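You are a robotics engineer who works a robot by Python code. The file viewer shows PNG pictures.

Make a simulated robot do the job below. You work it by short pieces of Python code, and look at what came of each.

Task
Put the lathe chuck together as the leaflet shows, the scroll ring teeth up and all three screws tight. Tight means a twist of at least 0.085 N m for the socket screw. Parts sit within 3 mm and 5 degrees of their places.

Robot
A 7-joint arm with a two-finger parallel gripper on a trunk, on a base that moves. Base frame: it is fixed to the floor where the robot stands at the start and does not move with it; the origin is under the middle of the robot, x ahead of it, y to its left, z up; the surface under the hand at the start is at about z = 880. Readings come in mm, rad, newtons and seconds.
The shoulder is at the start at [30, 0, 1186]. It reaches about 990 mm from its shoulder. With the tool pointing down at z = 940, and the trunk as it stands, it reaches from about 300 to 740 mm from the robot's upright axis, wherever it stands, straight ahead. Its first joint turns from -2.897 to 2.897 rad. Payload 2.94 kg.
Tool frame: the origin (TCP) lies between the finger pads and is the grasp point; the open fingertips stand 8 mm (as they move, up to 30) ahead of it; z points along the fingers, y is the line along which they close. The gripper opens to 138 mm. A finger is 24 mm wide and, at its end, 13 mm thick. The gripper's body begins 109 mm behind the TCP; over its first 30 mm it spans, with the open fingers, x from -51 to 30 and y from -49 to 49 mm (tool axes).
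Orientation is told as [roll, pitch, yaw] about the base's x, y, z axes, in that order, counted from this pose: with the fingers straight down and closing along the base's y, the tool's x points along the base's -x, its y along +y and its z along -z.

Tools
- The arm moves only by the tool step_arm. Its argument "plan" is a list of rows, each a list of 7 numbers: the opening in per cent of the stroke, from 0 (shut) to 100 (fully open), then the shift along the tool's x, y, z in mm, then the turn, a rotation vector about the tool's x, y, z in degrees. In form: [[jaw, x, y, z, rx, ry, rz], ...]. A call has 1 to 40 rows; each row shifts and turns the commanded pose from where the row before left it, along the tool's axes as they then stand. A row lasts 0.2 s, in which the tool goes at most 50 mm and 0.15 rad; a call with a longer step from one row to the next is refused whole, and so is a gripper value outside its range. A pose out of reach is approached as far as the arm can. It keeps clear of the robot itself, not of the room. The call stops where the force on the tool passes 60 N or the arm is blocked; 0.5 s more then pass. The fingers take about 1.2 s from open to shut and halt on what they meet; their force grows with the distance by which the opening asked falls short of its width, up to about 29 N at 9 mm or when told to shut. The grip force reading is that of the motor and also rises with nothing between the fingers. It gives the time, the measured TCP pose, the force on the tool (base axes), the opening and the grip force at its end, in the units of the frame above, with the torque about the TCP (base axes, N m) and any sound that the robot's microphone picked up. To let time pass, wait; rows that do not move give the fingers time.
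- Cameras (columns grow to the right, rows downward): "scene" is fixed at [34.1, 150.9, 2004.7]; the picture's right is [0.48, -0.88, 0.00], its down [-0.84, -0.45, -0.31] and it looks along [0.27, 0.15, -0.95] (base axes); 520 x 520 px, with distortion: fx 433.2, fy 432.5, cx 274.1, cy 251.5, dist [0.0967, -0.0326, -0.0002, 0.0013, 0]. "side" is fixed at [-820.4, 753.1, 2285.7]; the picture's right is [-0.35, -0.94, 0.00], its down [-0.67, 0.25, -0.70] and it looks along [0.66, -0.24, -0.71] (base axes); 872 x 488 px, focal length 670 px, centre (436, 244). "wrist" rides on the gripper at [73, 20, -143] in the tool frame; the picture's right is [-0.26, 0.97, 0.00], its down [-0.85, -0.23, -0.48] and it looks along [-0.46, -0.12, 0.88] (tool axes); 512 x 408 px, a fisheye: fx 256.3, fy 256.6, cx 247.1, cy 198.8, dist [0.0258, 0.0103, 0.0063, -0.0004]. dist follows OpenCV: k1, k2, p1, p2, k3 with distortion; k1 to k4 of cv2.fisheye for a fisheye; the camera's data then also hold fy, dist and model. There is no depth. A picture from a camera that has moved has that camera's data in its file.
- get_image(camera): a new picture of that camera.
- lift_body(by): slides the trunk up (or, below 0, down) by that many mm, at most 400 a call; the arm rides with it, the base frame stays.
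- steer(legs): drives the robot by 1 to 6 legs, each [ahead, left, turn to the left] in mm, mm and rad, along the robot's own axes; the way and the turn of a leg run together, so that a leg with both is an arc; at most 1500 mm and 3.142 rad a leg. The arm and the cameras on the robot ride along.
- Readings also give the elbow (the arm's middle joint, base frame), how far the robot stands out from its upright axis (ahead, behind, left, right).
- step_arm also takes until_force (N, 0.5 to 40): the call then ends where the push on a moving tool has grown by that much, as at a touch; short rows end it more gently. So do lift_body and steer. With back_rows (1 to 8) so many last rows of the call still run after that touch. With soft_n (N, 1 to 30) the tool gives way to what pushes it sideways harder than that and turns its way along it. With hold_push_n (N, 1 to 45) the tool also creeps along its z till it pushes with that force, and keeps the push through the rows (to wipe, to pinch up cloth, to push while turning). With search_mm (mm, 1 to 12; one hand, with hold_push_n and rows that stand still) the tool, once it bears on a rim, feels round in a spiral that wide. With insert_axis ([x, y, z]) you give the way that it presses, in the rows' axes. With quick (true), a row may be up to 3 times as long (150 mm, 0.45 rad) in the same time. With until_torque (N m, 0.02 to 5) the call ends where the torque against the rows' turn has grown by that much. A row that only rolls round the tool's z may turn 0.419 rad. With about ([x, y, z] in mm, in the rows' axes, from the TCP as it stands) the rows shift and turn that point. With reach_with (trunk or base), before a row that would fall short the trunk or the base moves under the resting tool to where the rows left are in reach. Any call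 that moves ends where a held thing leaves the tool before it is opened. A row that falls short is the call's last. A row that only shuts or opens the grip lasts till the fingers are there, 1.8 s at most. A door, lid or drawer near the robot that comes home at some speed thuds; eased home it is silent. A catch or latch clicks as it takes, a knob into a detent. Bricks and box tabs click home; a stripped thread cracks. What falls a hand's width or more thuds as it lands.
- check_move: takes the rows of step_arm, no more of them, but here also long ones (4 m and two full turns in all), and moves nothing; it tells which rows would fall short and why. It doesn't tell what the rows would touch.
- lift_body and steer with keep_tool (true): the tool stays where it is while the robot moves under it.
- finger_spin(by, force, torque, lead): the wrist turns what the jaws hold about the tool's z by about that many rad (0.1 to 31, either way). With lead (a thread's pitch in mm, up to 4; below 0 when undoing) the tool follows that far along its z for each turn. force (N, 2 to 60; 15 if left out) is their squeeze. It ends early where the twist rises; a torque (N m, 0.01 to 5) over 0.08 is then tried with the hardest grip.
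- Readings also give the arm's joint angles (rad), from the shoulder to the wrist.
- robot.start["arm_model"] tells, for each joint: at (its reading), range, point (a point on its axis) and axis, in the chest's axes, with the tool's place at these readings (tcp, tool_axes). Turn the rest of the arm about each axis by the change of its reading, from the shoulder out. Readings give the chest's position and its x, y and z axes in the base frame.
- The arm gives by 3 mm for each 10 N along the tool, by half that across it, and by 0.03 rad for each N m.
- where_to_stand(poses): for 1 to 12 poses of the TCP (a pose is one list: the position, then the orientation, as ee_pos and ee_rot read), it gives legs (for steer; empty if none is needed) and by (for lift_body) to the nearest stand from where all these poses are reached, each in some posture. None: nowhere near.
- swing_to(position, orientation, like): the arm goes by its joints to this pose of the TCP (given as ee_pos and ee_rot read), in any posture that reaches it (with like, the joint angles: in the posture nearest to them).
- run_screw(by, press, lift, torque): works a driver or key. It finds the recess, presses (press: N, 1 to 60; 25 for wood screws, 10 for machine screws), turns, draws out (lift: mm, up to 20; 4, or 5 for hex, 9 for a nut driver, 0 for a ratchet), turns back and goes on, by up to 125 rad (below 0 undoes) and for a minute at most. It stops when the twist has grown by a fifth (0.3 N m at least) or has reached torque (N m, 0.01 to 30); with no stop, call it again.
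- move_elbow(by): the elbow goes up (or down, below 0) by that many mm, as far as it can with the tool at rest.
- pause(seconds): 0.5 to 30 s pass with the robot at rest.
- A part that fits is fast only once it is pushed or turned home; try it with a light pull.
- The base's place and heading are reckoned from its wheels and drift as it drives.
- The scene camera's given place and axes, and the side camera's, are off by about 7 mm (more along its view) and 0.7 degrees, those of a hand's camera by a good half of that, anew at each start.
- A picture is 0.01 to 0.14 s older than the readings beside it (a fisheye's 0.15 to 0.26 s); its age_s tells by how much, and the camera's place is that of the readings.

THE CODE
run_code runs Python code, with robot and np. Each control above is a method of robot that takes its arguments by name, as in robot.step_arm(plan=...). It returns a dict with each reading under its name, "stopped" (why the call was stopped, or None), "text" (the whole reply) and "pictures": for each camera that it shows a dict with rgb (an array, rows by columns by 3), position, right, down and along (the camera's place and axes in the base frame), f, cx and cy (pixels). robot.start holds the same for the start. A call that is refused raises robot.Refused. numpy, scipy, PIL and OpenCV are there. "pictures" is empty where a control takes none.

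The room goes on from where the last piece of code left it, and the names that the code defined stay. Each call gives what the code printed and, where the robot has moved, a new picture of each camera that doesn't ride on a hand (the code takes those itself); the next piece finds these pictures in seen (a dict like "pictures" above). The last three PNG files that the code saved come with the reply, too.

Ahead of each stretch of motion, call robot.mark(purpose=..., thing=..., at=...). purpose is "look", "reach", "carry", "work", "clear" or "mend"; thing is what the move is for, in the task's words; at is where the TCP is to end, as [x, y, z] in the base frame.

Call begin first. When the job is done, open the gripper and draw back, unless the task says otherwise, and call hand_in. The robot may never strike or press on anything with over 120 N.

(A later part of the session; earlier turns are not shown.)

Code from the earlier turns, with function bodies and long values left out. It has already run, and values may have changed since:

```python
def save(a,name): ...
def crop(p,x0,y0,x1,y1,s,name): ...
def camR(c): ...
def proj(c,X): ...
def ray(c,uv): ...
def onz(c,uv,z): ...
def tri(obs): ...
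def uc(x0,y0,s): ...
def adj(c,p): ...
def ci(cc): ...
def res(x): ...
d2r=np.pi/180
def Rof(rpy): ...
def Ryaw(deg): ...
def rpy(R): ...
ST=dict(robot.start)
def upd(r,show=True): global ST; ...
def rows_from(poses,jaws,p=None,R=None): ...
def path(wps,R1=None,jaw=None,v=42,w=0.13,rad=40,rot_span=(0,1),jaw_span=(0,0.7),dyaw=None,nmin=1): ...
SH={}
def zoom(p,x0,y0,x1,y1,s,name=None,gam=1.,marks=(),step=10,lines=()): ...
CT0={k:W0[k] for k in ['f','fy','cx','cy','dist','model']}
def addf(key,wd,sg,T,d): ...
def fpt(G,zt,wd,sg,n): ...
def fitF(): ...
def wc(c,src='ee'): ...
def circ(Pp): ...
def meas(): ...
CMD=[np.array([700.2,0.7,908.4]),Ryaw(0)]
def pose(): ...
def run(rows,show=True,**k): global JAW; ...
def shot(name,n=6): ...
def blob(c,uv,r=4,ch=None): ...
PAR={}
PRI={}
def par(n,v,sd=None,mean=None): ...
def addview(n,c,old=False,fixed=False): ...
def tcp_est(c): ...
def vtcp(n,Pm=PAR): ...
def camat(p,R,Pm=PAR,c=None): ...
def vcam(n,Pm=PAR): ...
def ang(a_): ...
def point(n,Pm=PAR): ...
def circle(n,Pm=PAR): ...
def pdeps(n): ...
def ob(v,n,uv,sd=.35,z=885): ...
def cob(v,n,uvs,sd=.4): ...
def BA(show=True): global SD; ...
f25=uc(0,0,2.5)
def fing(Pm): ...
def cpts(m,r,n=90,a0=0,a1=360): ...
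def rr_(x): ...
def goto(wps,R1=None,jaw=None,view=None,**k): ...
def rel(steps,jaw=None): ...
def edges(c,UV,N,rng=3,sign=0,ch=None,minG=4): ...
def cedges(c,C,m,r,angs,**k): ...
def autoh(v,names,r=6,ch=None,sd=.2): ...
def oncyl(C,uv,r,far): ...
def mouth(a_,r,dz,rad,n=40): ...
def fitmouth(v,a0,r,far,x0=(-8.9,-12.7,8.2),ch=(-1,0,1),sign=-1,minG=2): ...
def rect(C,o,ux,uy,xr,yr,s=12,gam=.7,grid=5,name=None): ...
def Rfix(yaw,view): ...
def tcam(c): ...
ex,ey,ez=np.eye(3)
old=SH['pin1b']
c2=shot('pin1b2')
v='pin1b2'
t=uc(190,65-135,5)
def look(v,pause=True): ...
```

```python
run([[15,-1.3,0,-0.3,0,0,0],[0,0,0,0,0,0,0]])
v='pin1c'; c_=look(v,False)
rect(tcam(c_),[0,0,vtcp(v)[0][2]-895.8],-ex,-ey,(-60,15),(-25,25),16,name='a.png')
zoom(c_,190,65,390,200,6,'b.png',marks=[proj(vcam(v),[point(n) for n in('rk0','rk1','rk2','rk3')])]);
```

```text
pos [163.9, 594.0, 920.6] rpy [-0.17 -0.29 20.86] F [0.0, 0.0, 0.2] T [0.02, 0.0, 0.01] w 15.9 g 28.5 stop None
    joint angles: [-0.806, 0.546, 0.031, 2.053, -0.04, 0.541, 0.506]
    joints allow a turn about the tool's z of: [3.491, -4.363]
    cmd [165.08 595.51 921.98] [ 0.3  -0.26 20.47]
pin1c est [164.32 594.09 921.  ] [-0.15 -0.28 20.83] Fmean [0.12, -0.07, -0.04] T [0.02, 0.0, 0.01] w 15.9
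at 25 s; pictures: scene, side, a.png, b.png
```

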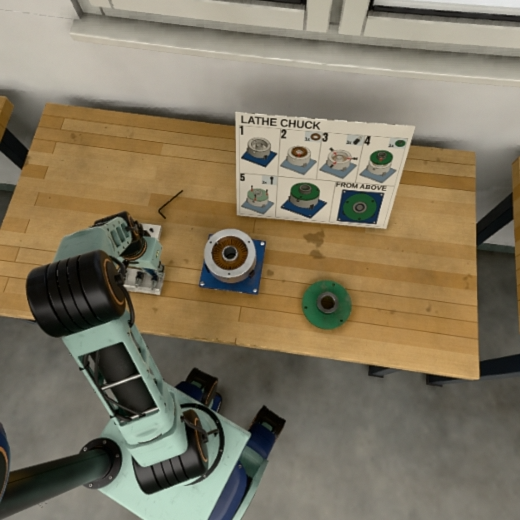

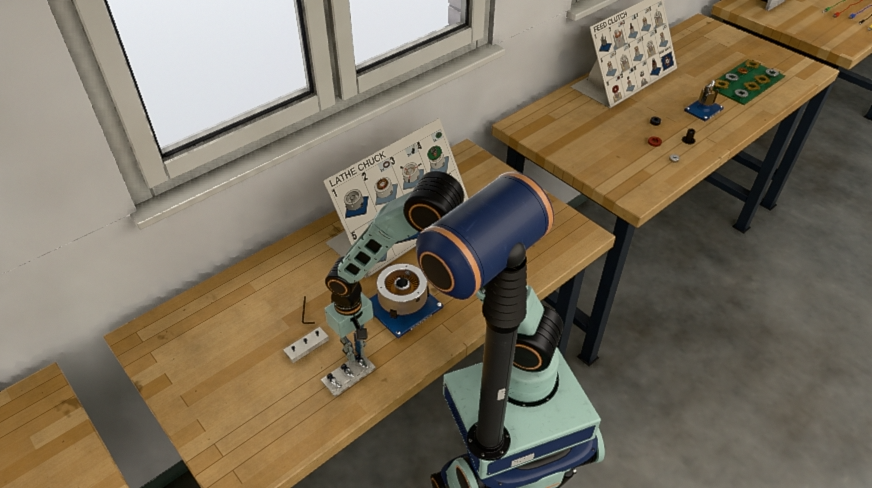

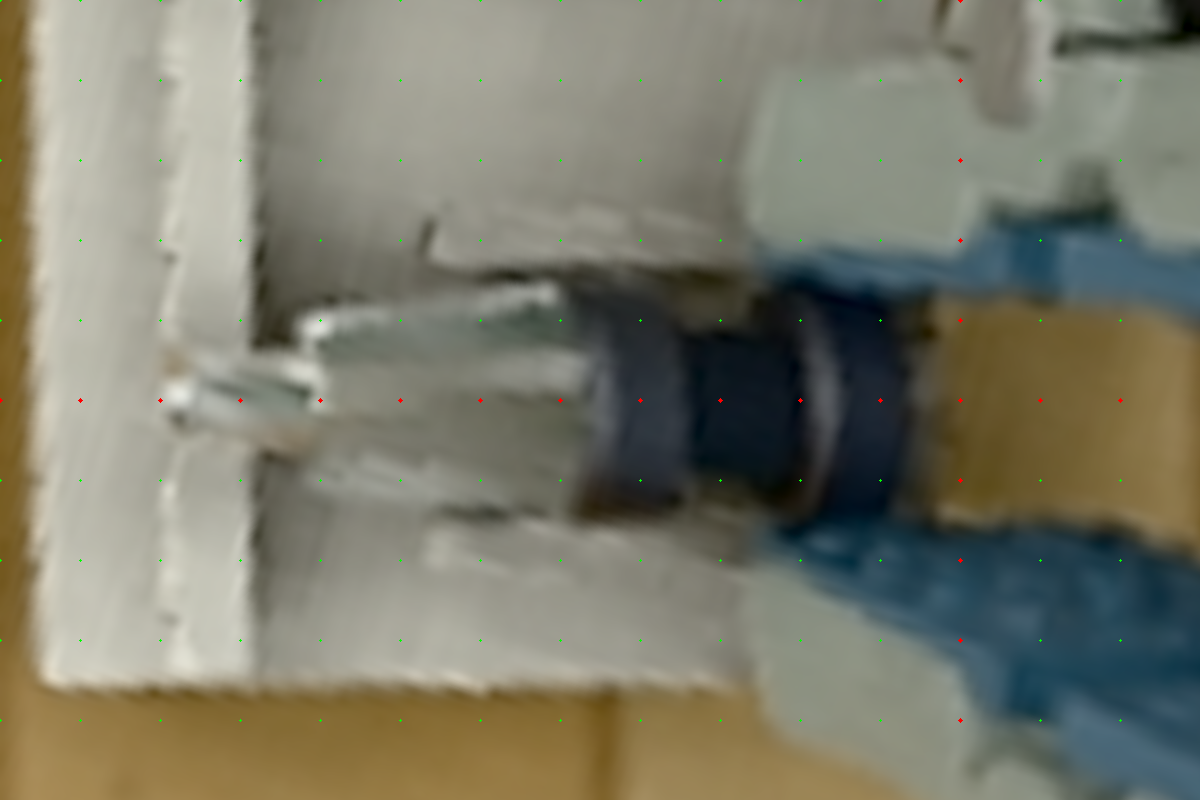

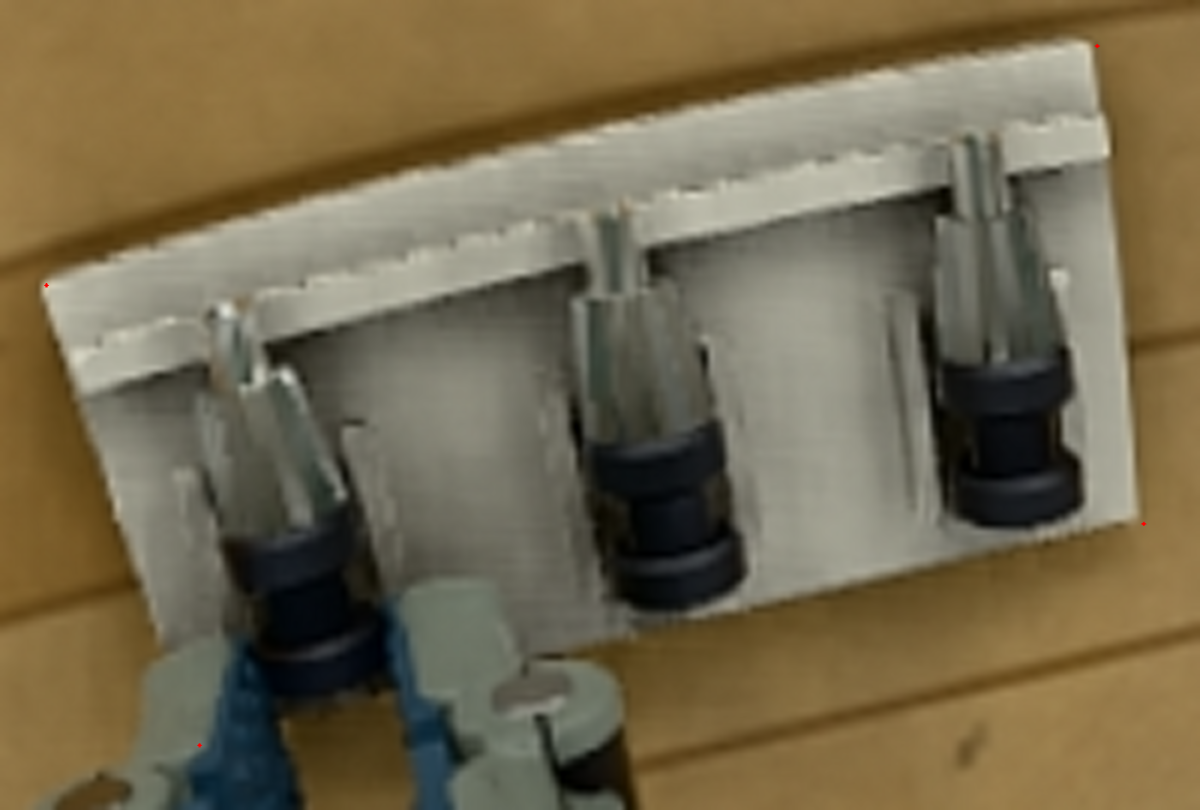

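```python
v='pin1c'; t=uc(190,65,6)
for n,q in dict(rk0=(44,285),rk1=(1092,39),rk2=(1139,517)).items(): ob(v,n,t(*q),.45)
BA(False); print(vtcp(v)[0]); PZ=vtcp(v)[0][2]-895.8; B=PAR['body']
aL=B[3]-120-8.6
def bore_tcp(a_,r): return PAR['body'][:3]+r*ang(a_)+[0,0,-12.8+PZ]
robot.mark(purpose='carry',thing='first pinion',at=list(map(float,bore_tcp(aL,77))))
p=CMD[0]
goto([[p[0],p[1],985],bore_tcp(aL,140),bore_tcp(aL,119)],Ryaw(aL),0,rad=35,rot_span=(.2,.92),v=30,w=.14)
v='pin1d'; c_=look(v); C=vcam(v)
zoom(c_,0,0,512,408,2.5,'b.png',.8,marks=[proj(C,[point(n) for n in('hN','hL','hR','bNL','bNR','bFR','rk0','rk1','rk2','rk3')])],lines=[proj(C,cpts(*circle('bi'))),proj(C,cpts(*circle('bo')))])
rect(tcam(c_),[0,0,PZ],-ex,-ey,(-60,15),(-25,25),16,name='a.png');
```

```text
[164.52 594.32 921.21]
pos [304.0, 544.9, 990.0] rpy [-0.23  0.11 80.5 ] F [0.1, 0.5, 0.0] T [0.01, 0.0, 0.01] w 15.9 g 28.3 stop None
    joint angles: [-0.363, 0.578, 0.258, 1.742, -0.194, 0.848, -0.695]
    joints allow a turn about the tool's z of: [4.712, -2.967]
    cmd [304.37 545.63 990.51] [ 0.    0.   80.63]
pin1d est [303.55 545.39 989.95] [-0.14  0.24 80.95] Fmean [0.33, -0.45, -0.1] T [-0.01, 0.0, 0.01] w 15.9
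at 29 s; pictures: scene, side, b.png, a.png
```

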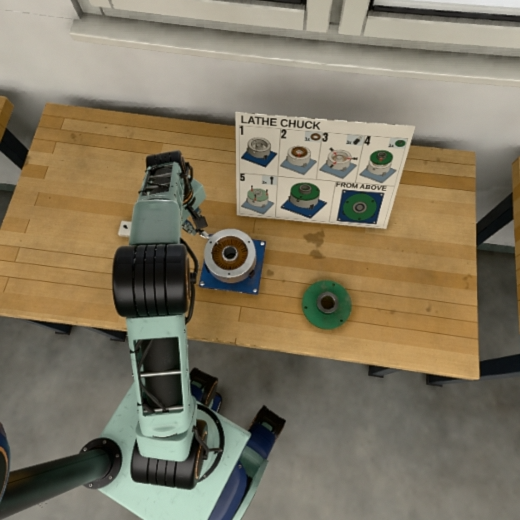

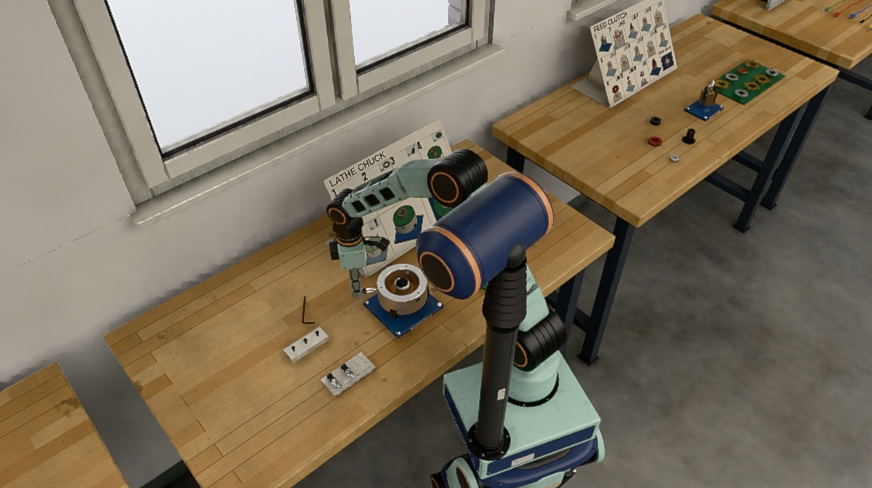

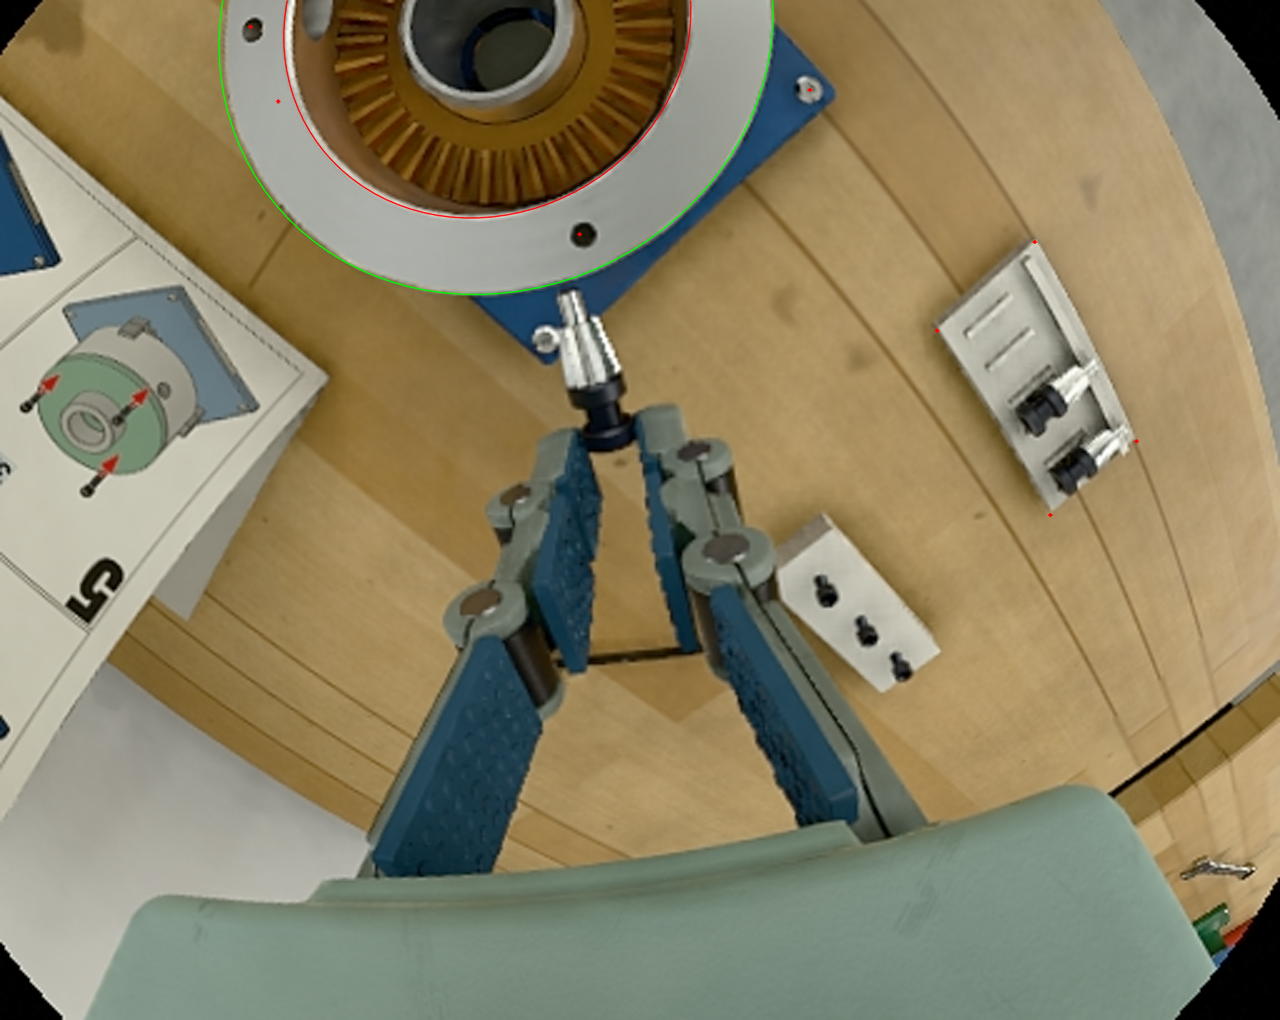

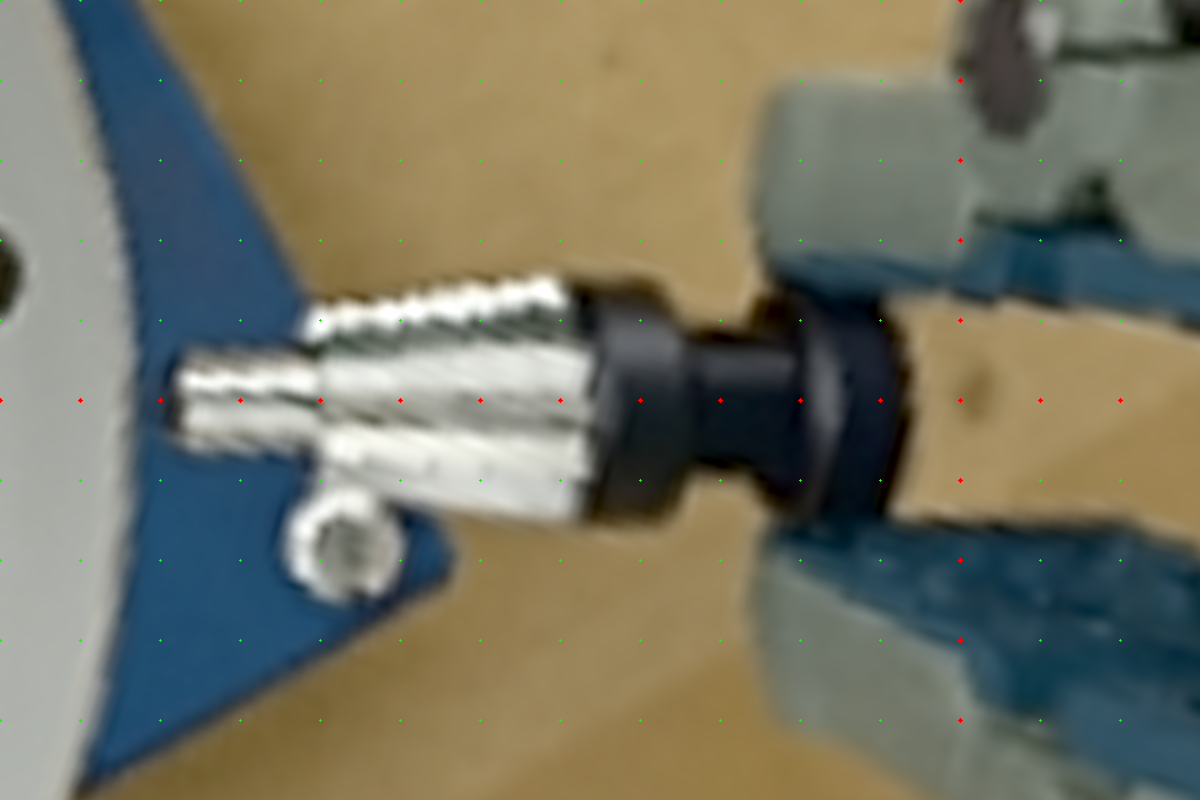

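```python
v='pin1d'; c_=SH[v]
autoh(v,['hL','hR'],7); ob(v,'bNL',f25(809,89),.7); ob(v,'lbl',f25(329,378),.8)
for n,q in dict(s1=(827,597),s2=(867,636),s3=(903,672)).items(): ob(v,n,f25(*q),.8)
BA(False)
cob(v,'bo',cedges(c_,vcam(v),*circle('bo'),np.arange(0,140,8),rng=2,ch=(-1,0,1)),.5)
BA(); CT=adj(CT0,PAR['he']); B=PAR['body']
for m in [('ring5',120,65.2,False),('start',-120,46.2,True),('pin1a',0,65.2,False),('pin1a',-120,65.2,False)]: print(m,fitmouth(*m,x0=(-8.6,-12.8,7.8),**(dict(ch=None,sign=1) if m[0]=='start' else {})))
def boreoff(v,a_):
    p,R=vtcp(v); m=PAR['body'][:3]+65*ang(a_)+[0,0,-12.8]; q=R.T@(m-p); d=R.T@-ang(a_)
    print('mouth in tool',q,'pinion z',round(PZ,2),'dir deg',d[1:]/d2r,'r tcp',(p-PAR['body'][:3])@ang(a_)); return q,d
aL=B[3]-128.6; boreoff(v,aL)
C=vcam('pin1a'); zoom(SH['pin1a'],35,295,75,335,20,'a.png',.7,lines=[proj(C,mouth(B[3]+120-8.6,46.2,-12.8,7.8))],marks=[proj(C,point('hR'))]);
```

```text
chi2 175.5 644 he [-0.04 -2.32  3.44  0.09  0.21  0.13] [0.2  0.39 0.76 0.09 0.07 0.03] cam [  73.51   19.66 -138.17]
  drift [ 0.26 -2.25  0.05  0.  ] [0.86 1.32 0.35 0.  ]
  body [284.51 428.26 978.37 209.31] [0.38 0.22 0.78 0.08]
  rh [56.06] [0.12]
  Ro [64.85] [0.16]
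  Ri [46.78] [0.12]
  cov [304.19 154.77 889.78   7.96] [0.64 0.63 1.09 0.13]
  zhub [20.36] [0.58]
  Rhub [27.82] [0.24]
('ring5', 120, 65.2, False) (array([ -8.62, -13.29,   7.64]), 40, np.float64(0.13407401332202665))
('start', -120, 46.2, True) (array([ -8.57, -12.54,   7.81]), 40, np.float64(0.09014845742513834))
('pin1a', 0, 65.2, False) (array([ -9.03, -12.91,   7.86]), 40, np.float64(0.15419527927195142))
('pin1a', -120, 65.2, False) (array([ -7.84, -12.63,   7.68]), 36, np.float64(0.21091113974343437))
mouth in tool [53.43  0.46 25.03] pinion z 25.41 dir deg [0.1  0.19] r tcp 118.5142963284465
at 29 s; pictures: a.png
```

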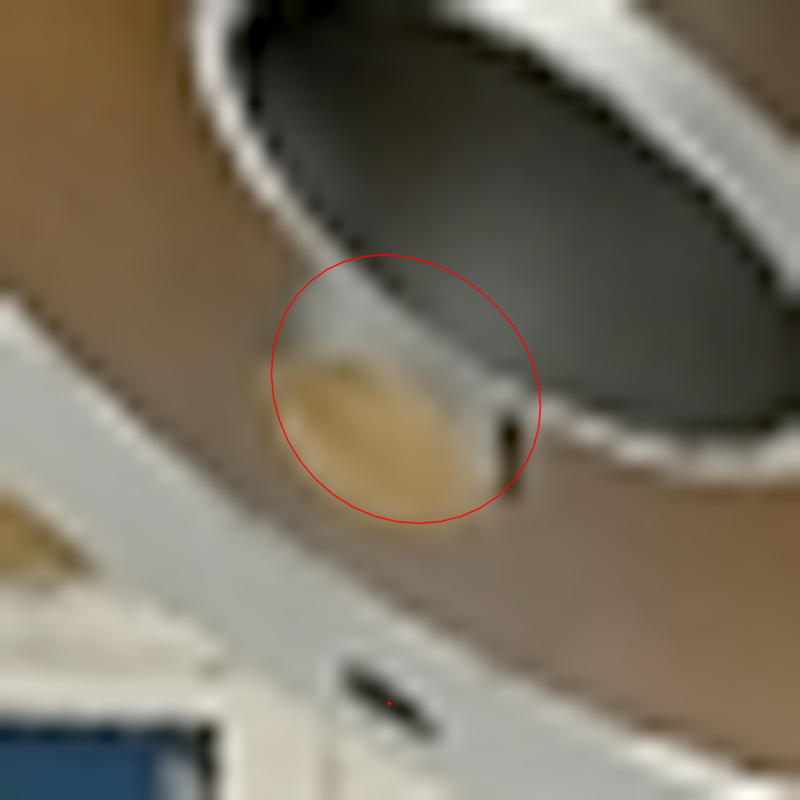

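```python
PZ=24.9
rows=[[0,3,.2,0,0,0,0],[0,4,.2,0,0,0,0],[0,3,0,0,0,0,0]]+[[0,2,0,0,0,0,0]]*8+[[0,1.5,0,0,0,0,0]]*10
run(rows,until_force=4)
v='pin1e'; c_=look(v); autoh(v,['hL','hR'],7); BA(False); boreoff(v,aL); C=vcam(v)
zoom(c_,70,0,370,230,4,'b.png',.7,marks=[proj(C,[point(n) for n in('hN','hL','hR')])])
rect(tcam(c_),[0,0,PZ],-ex,-ey,(-60,15),(-25,25),16,name='a.png');
```

```text
pos [297.3, 511.4, 991.0] rpy [-0.11  0.52 80.79] F [-2.4, -0.7, 3.3] T [-0.04, 0.08, -0.05] w 15.9 g 29.2 stop stopped in row 17: the force on the tool changed by as much as was asked; the commanded pose now lies on the row's line, as far along as the tool got
    joint angles: [-0.304, 0.531, 0.26, 1.819, -0.188, 0.82, -0.75]
    joints allow a turn about the tool's z of: [4.712, -2.967]
    stopped in row 17: the force on the tool changed by as much as was asked; the commanded pose now lies on the row's line, as far along as the tool got
    cmd [297.3 511.4 991. ] [ 0.    0.   80.63]
pin1e est [297.05 512.01 991.2 ] [-0.04  0.49 80.73] Fmean [-2.79, -0.91, 2.58] T [-0.06, 0.09, -0.08] w 15.9
mouth in tool [19.64  0.12 25.56] pinion z 24.9 dir deg [0.06 0.5 ] r tcp 84.8665728342872
at 33 s; pictures: scene, side, b.png, a.png
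```

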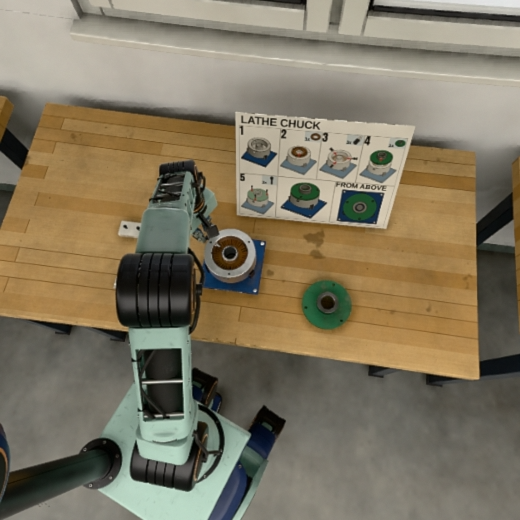

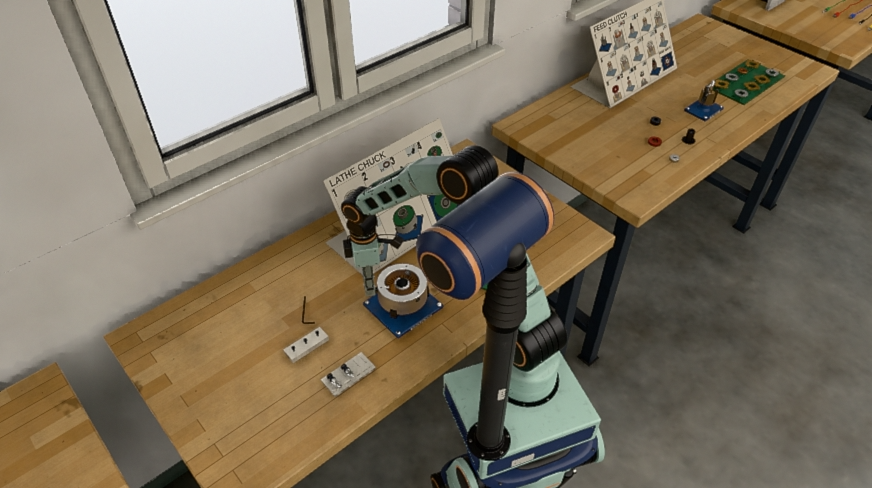

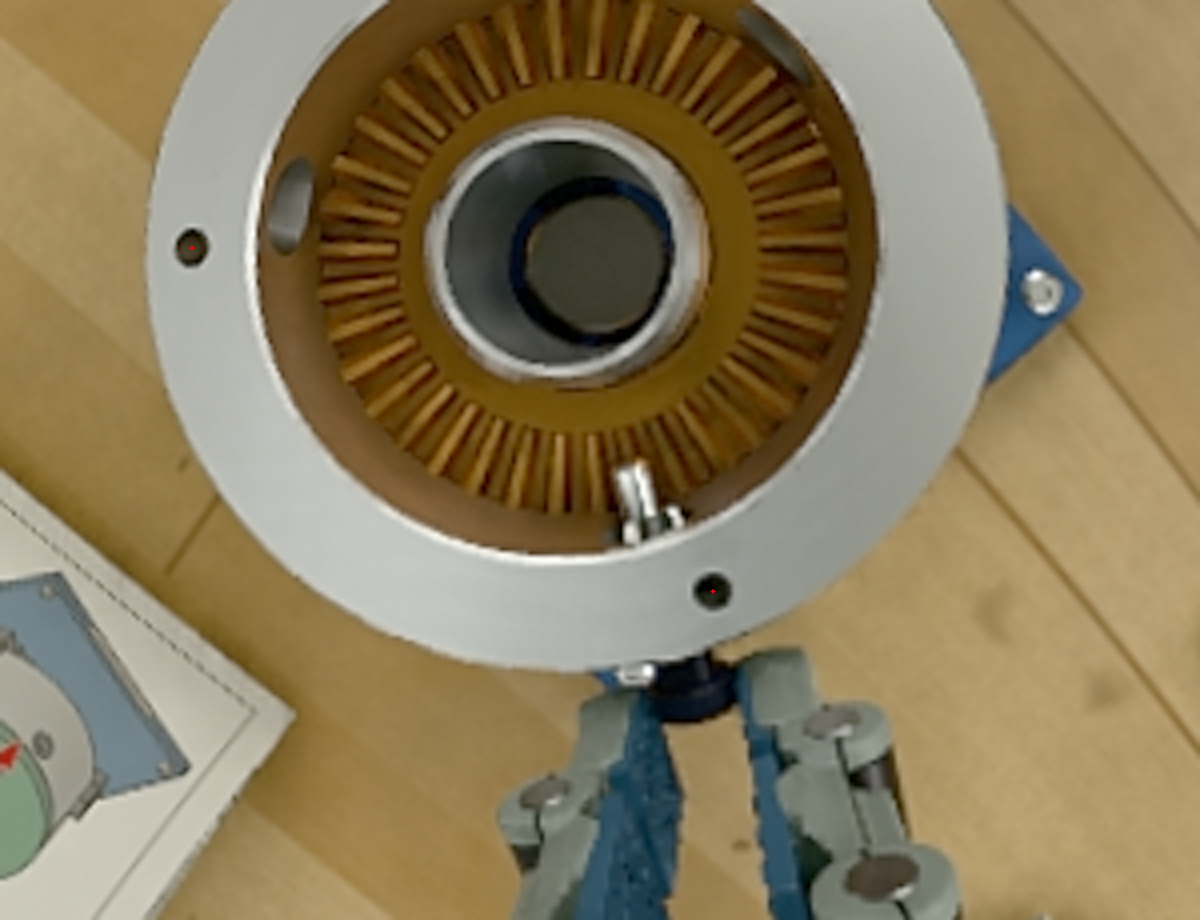

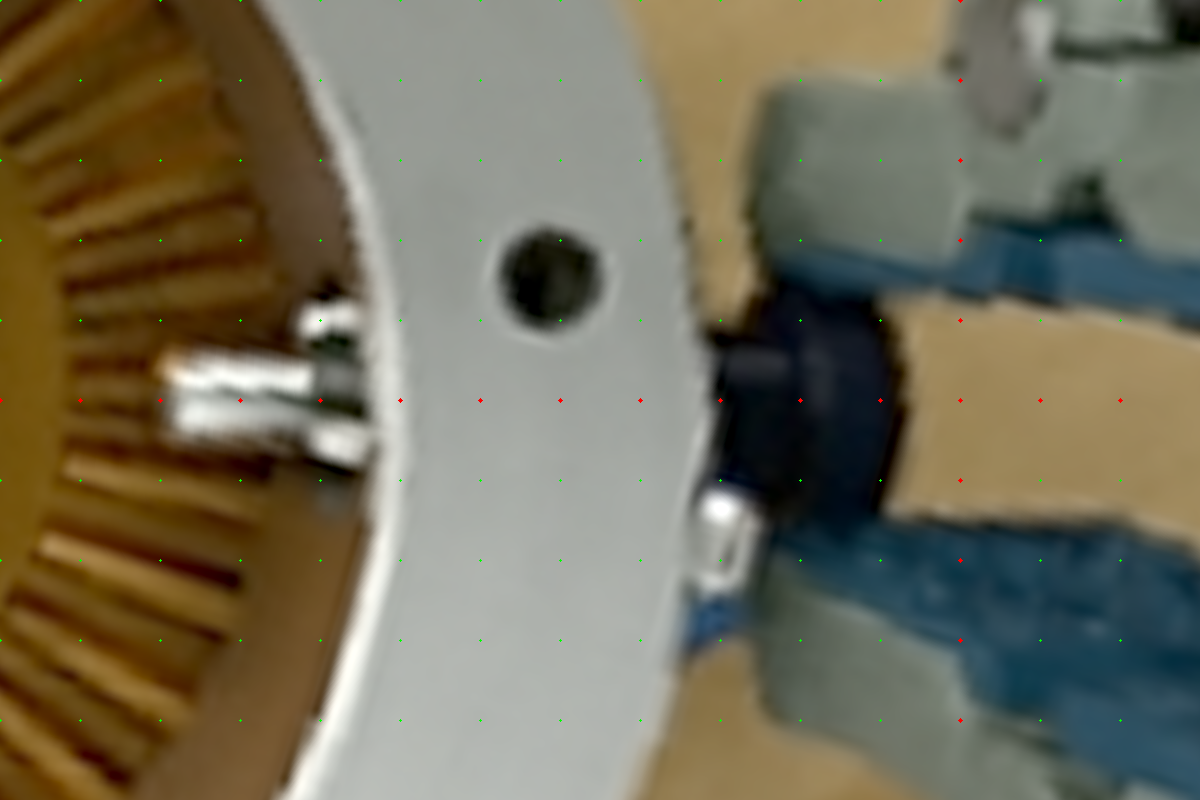

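```python
rows=[[0,1,.35,-.6,0,0,0],[0,1.2,.2,-.4,0,0,0]]+[[0,1.2,0,0,0,0,0]]*4+[[0,.7,0,0,0,0,0]]*2
run(rows,until_force=7)
v='pin1f'; c_=look(v); autoh(v,['hL','hR'],7); BA(False); boreoff(v,aL); C=vcam(v)
zoom(c_,70,0,370,230,4,'b.png',.7,marks=[proj(C,[point(n) for n in('hN','hL','hR')])])
rect(tcam(c_),[0,0,PZ],-ex,-ey,(-60,15),(-25,25),16,name='a.png');
```

```text
pos [296.0, 505.6, 993.2] rpy [-0.17  0.34 80.96] F [0.9, 0.5, -0.3] T [0.02, 0.01, -0.01] w 15.9 g 28.9 stop None
    joint angles: [-0.29, 0.517, 0.262, 1.841, -0.185, 0.806, -0.764]
    joints allow a turn about the tool's z of: [4.712, -2.967]
    cmd [295.39 503.2  992.  ] [ 0.    0.   80.63]
pin1f est [296.2  506.25 992.96] [-0.13  0.3  80.9 ] Fmean [-0.16, -0.15, -0.25] T [0.02, -0.01, -0.02] w 15.9
mouth in tool [13.34 -0.27 25.72] pinion z 24.9 dir deg [0.19 0.27] r tcp 78.4656860293653
at 35 s; pictures: scene, side, b.png, a.png
```

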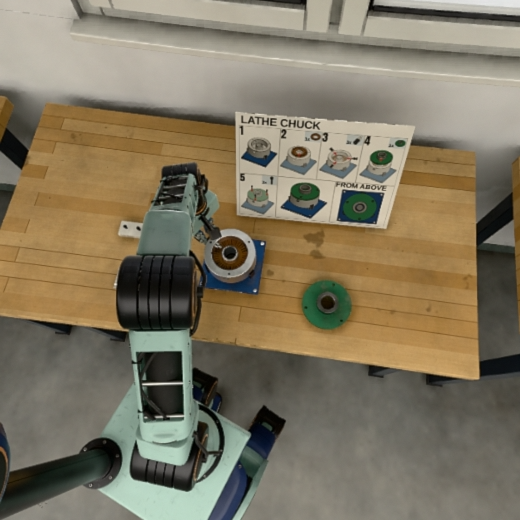

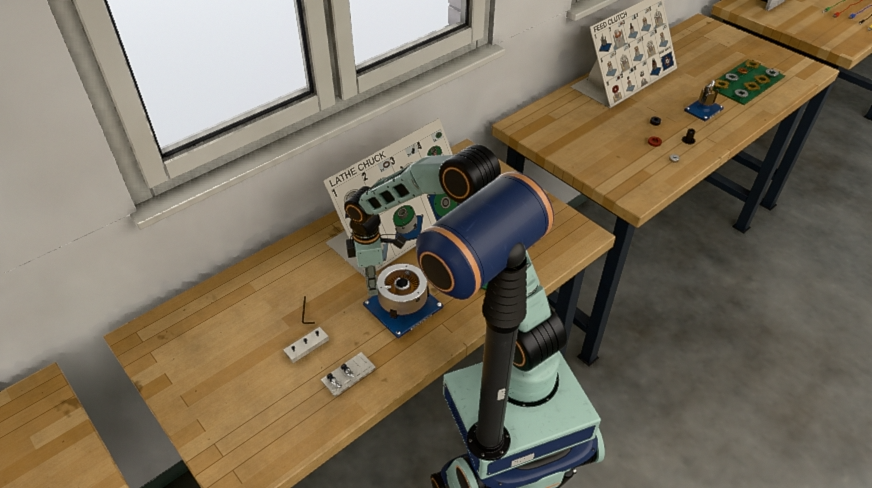

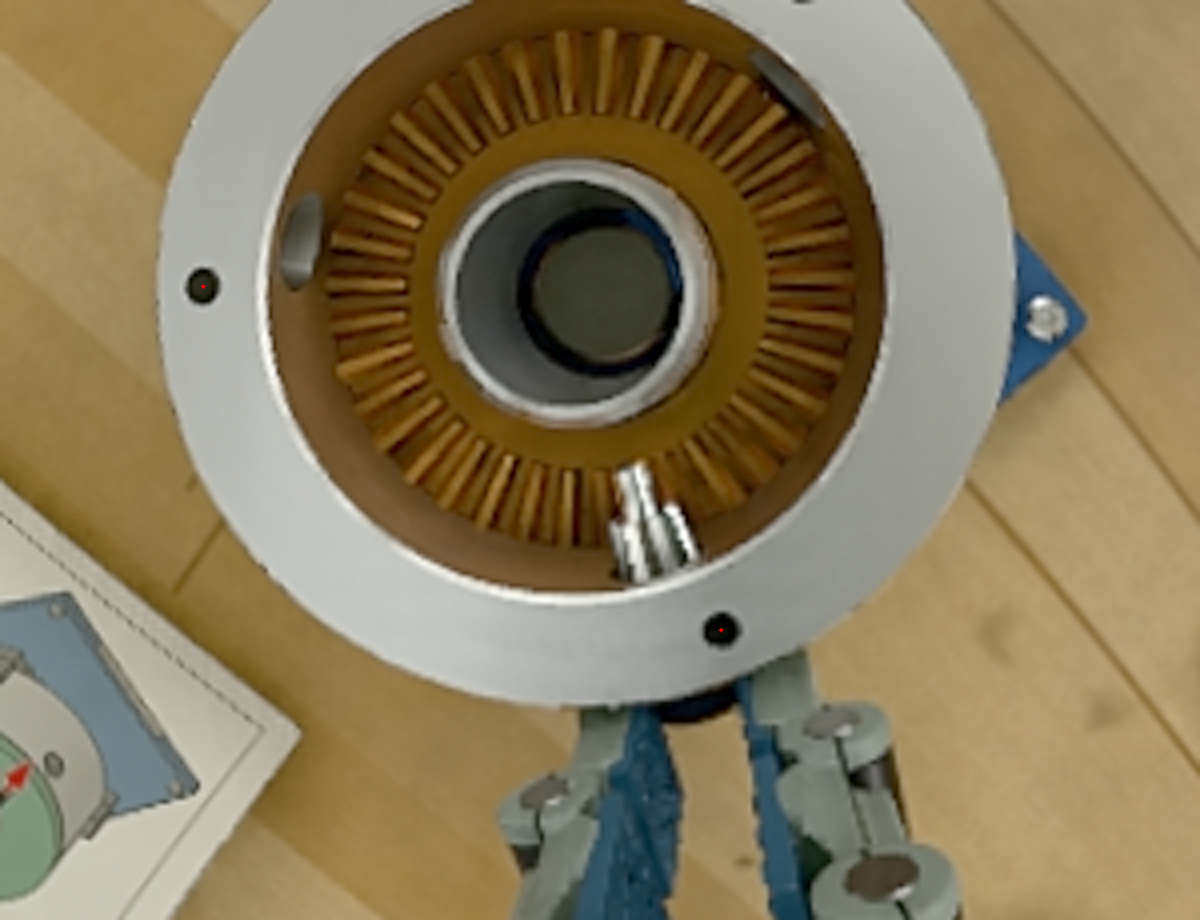

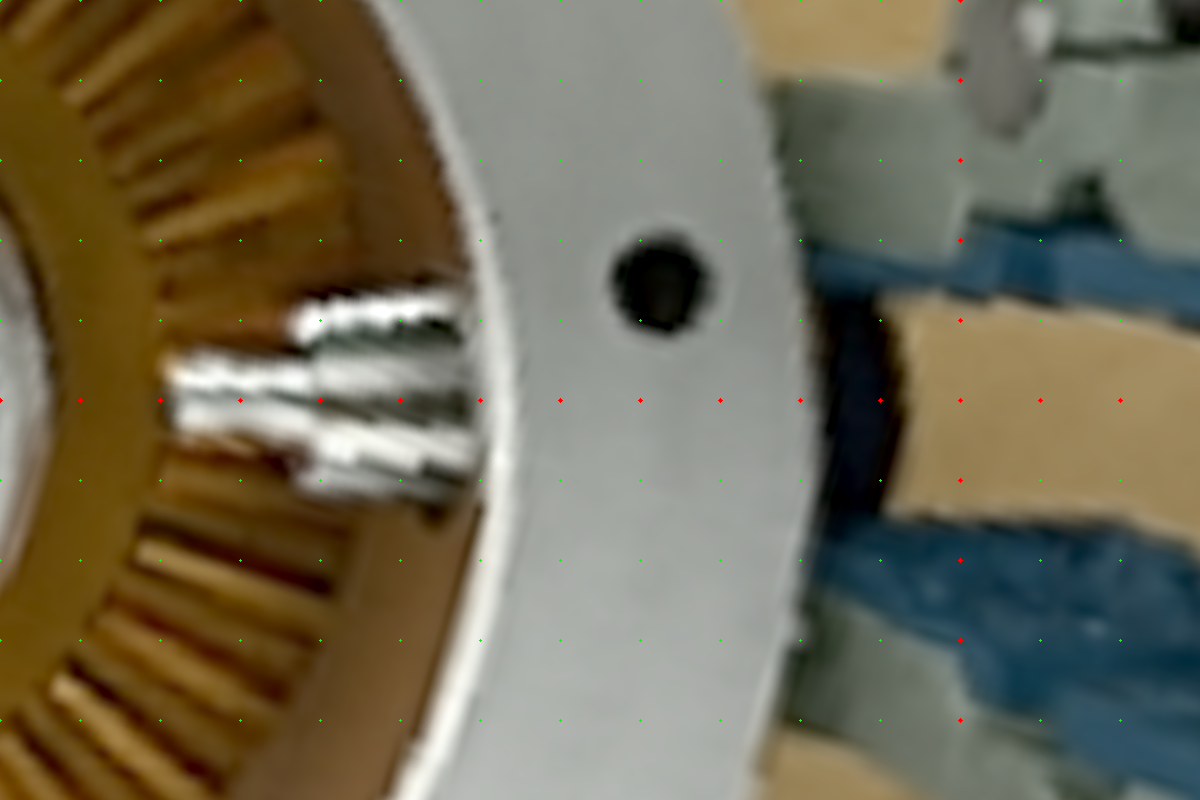

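```python
print(PAR['body'],PAR['v_pin1f'],PAR['v_pin1e'])
robot.mark(purpose='work',thing='first pinion',at=list(map(float,bore_tcp(aL,77)-[0,0,3])))
run([[0,1.3,0,0,0,0,0],[17,0,0,0,0,0,0],[17,-5,0,1,0,0,0],[17,-4.5,0,2,0,0,0],[2,0,0,0,0,0,0]])
v='pin1g'; c_=look(v,False); autoh(v,['hL','hR'],7); BA(False); boreoff(v,aL); C=vcam(v)
zoom(c_,70,0,370,230,4,'b.png',.7,marks=[proj(C,[point(n) for n in('hN','hL','hR')])])
rect(tcam(c_),[0,0,PZ-2],-ex,-ey,(-70,5),(-25,25),16,name='a.png');
```

```text
[284.03 428.25 978.99 209.3 ] [ 0.13 -0.5  -1.11  0.    0.   -0.  ] [ 0.82  0.07  0.24 -0.   -0.    0.  ]
pos [298.1, 512.6, 987.6] rpy [-0.17  0.46 81.02] F [-0.4, -0.2, -0.1] T [0.01, 0.03, 0.01] w 3.8 g 0.0 stop None
    joint angles: [-0.305, 0.536, 0.26, 1.82, -0.192, 0.81, -0.749]
    joints allow a turn about the tool's z of: [4.712, -2.967]
    cmd [296.72 511.29 989.  ] [ 0.    0.   80.63]
pin1g est [297.72 513.39 987.83] [-0.15  0.38 80.94] Fmean [-0.16, -0.15, -0.25] T [0.01, 0.03, 0.01] w 3.8
mouth in tool [21.21  0.49 21.74] pinion z 24.9 dir deg [0.2  0.37] r tcp 86.35654671918837
at 37 s; pictures: scene, side, b.png, a.png
```

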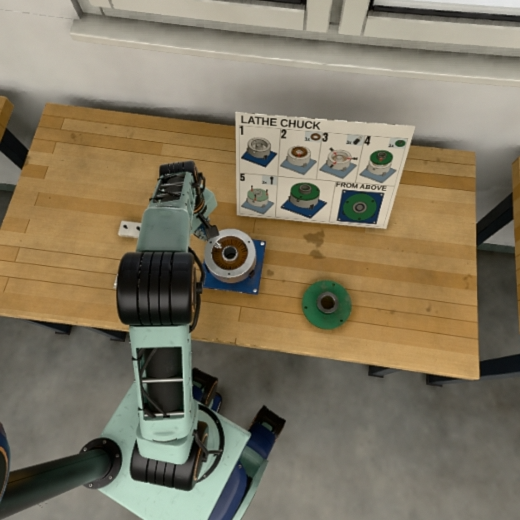

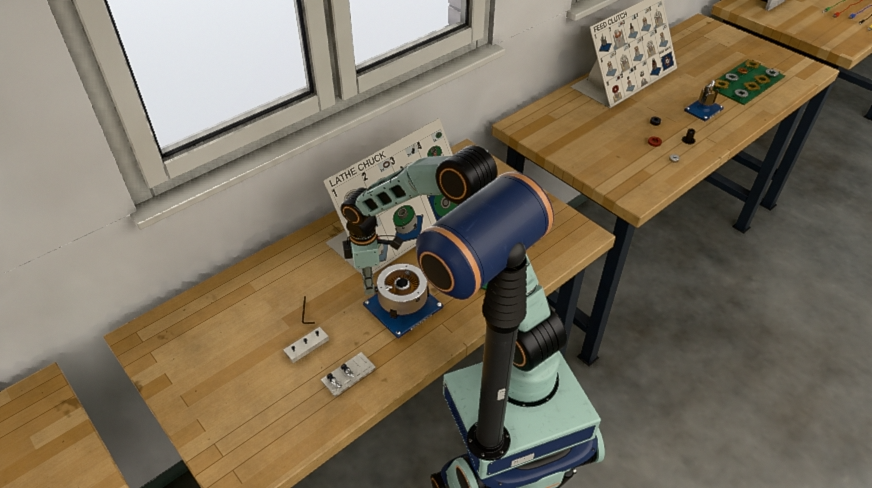

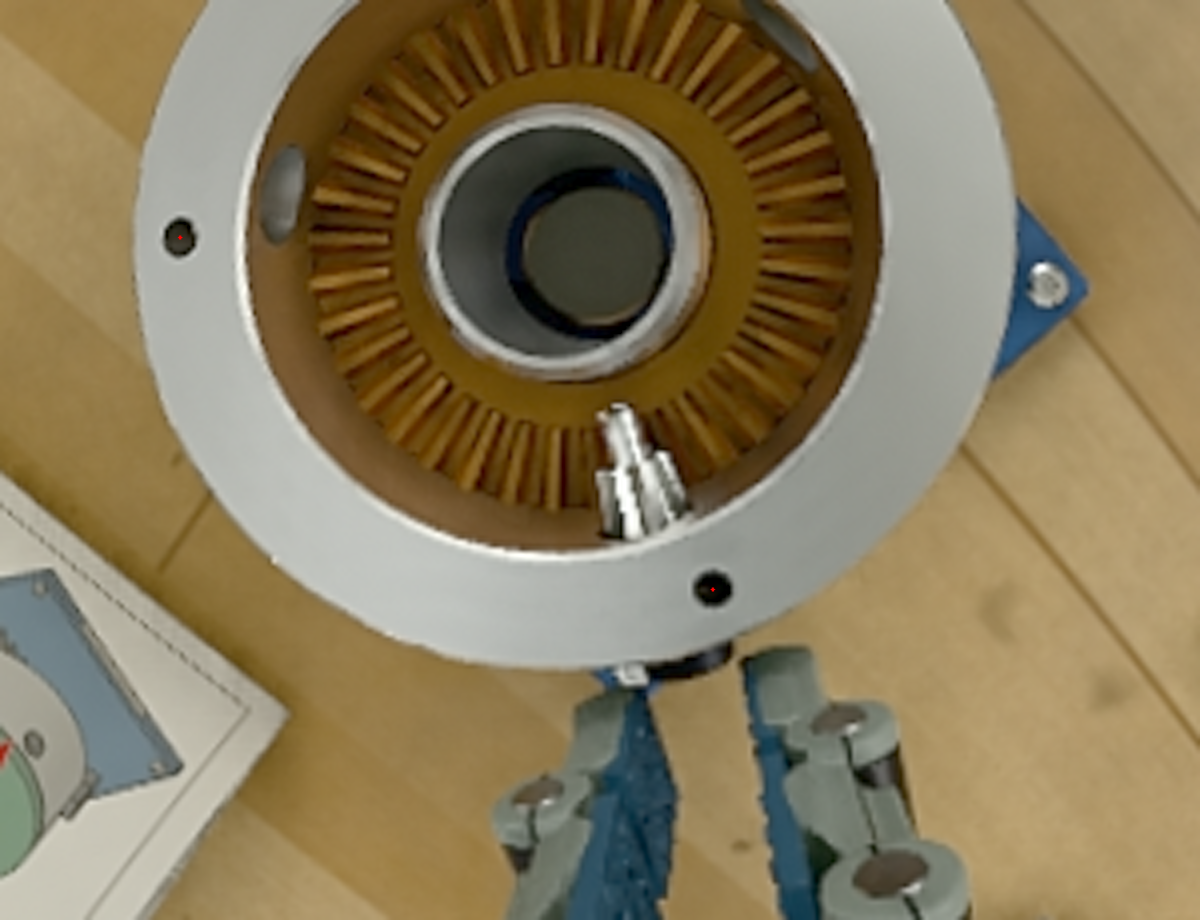

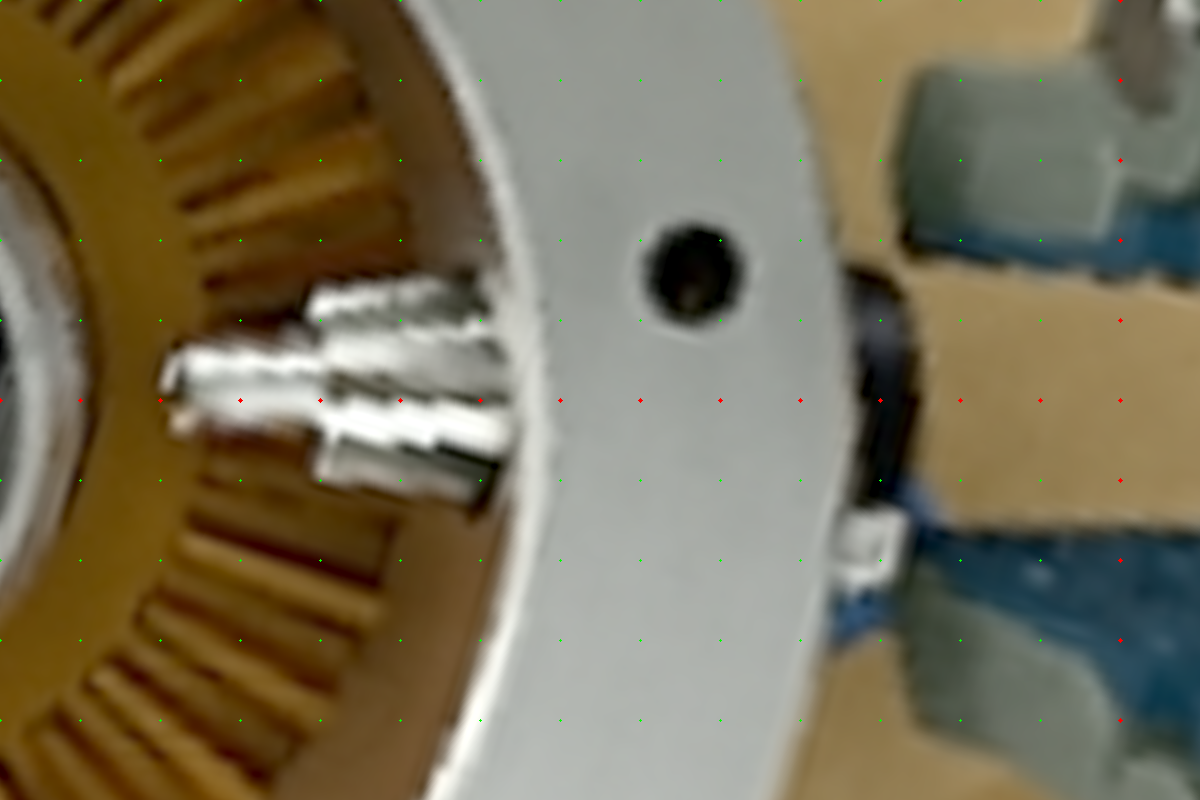

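```python
PRI['v_pin1g'][1][:3]=1.5
run([[2,1.3,0,0,0,0,0]]*5+[[2,.8,0,0,0,0,0]]*8,until_force=6)
v='pin1h'; c_=look(v); autoh(v,['hL','hR'],7); BA(False); boreoff(v,aL); C=vcam(v)
zoom(c_,70,0,370,230,4,'b.png',.7,marks=[proj(C,[point(n) for n in('hN','hL','hR')])])
rect(C,PAR['body'][:3]+[0,0,-12.8],ang(aL),ang(aL-90),(10,85),(-25,25),16,name='a.png',gam=.55);
```

```text
pos [297.0, 503.9, 988.3] rpy [-0.17  0.11 80.9 ] F [0.2, 1.6, 0.2] T [0.03, 0.03, -0.01] w 1.7 g 0.0 stop stopped in row 13: the force on the tool changed by as much as was asked; the commanded pose now lies on the row's line, as far along as the tool got
    joint angles: [-0.284, 0.52, 0.262, 1.85, -0.187, 0.794, -0.768]
    joints allow a turn about the tool's z of: [4.712, -2.967]
    stopped in row 13: the force on the tool changed by as much as was asked; the commanded pose now lies on the row's line, as far along as the tool got
    cmd [297.  503.9 988.3] [ 0.    0.   80.63]
pin1h est [296.48 503.97 988.36] [-0.15  0.11 80.88] Fmean [0.05, 0.47, 0.53] T [0.02, 0.03, 0.01] w 1.7
mouth in tool [11.72  0.04 22.14] pinion z 24.9 dir deg [0.17 0.11] r tcp 76.76169456615285
at 41 s; pictures: scene, side, b.png, a.png
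```

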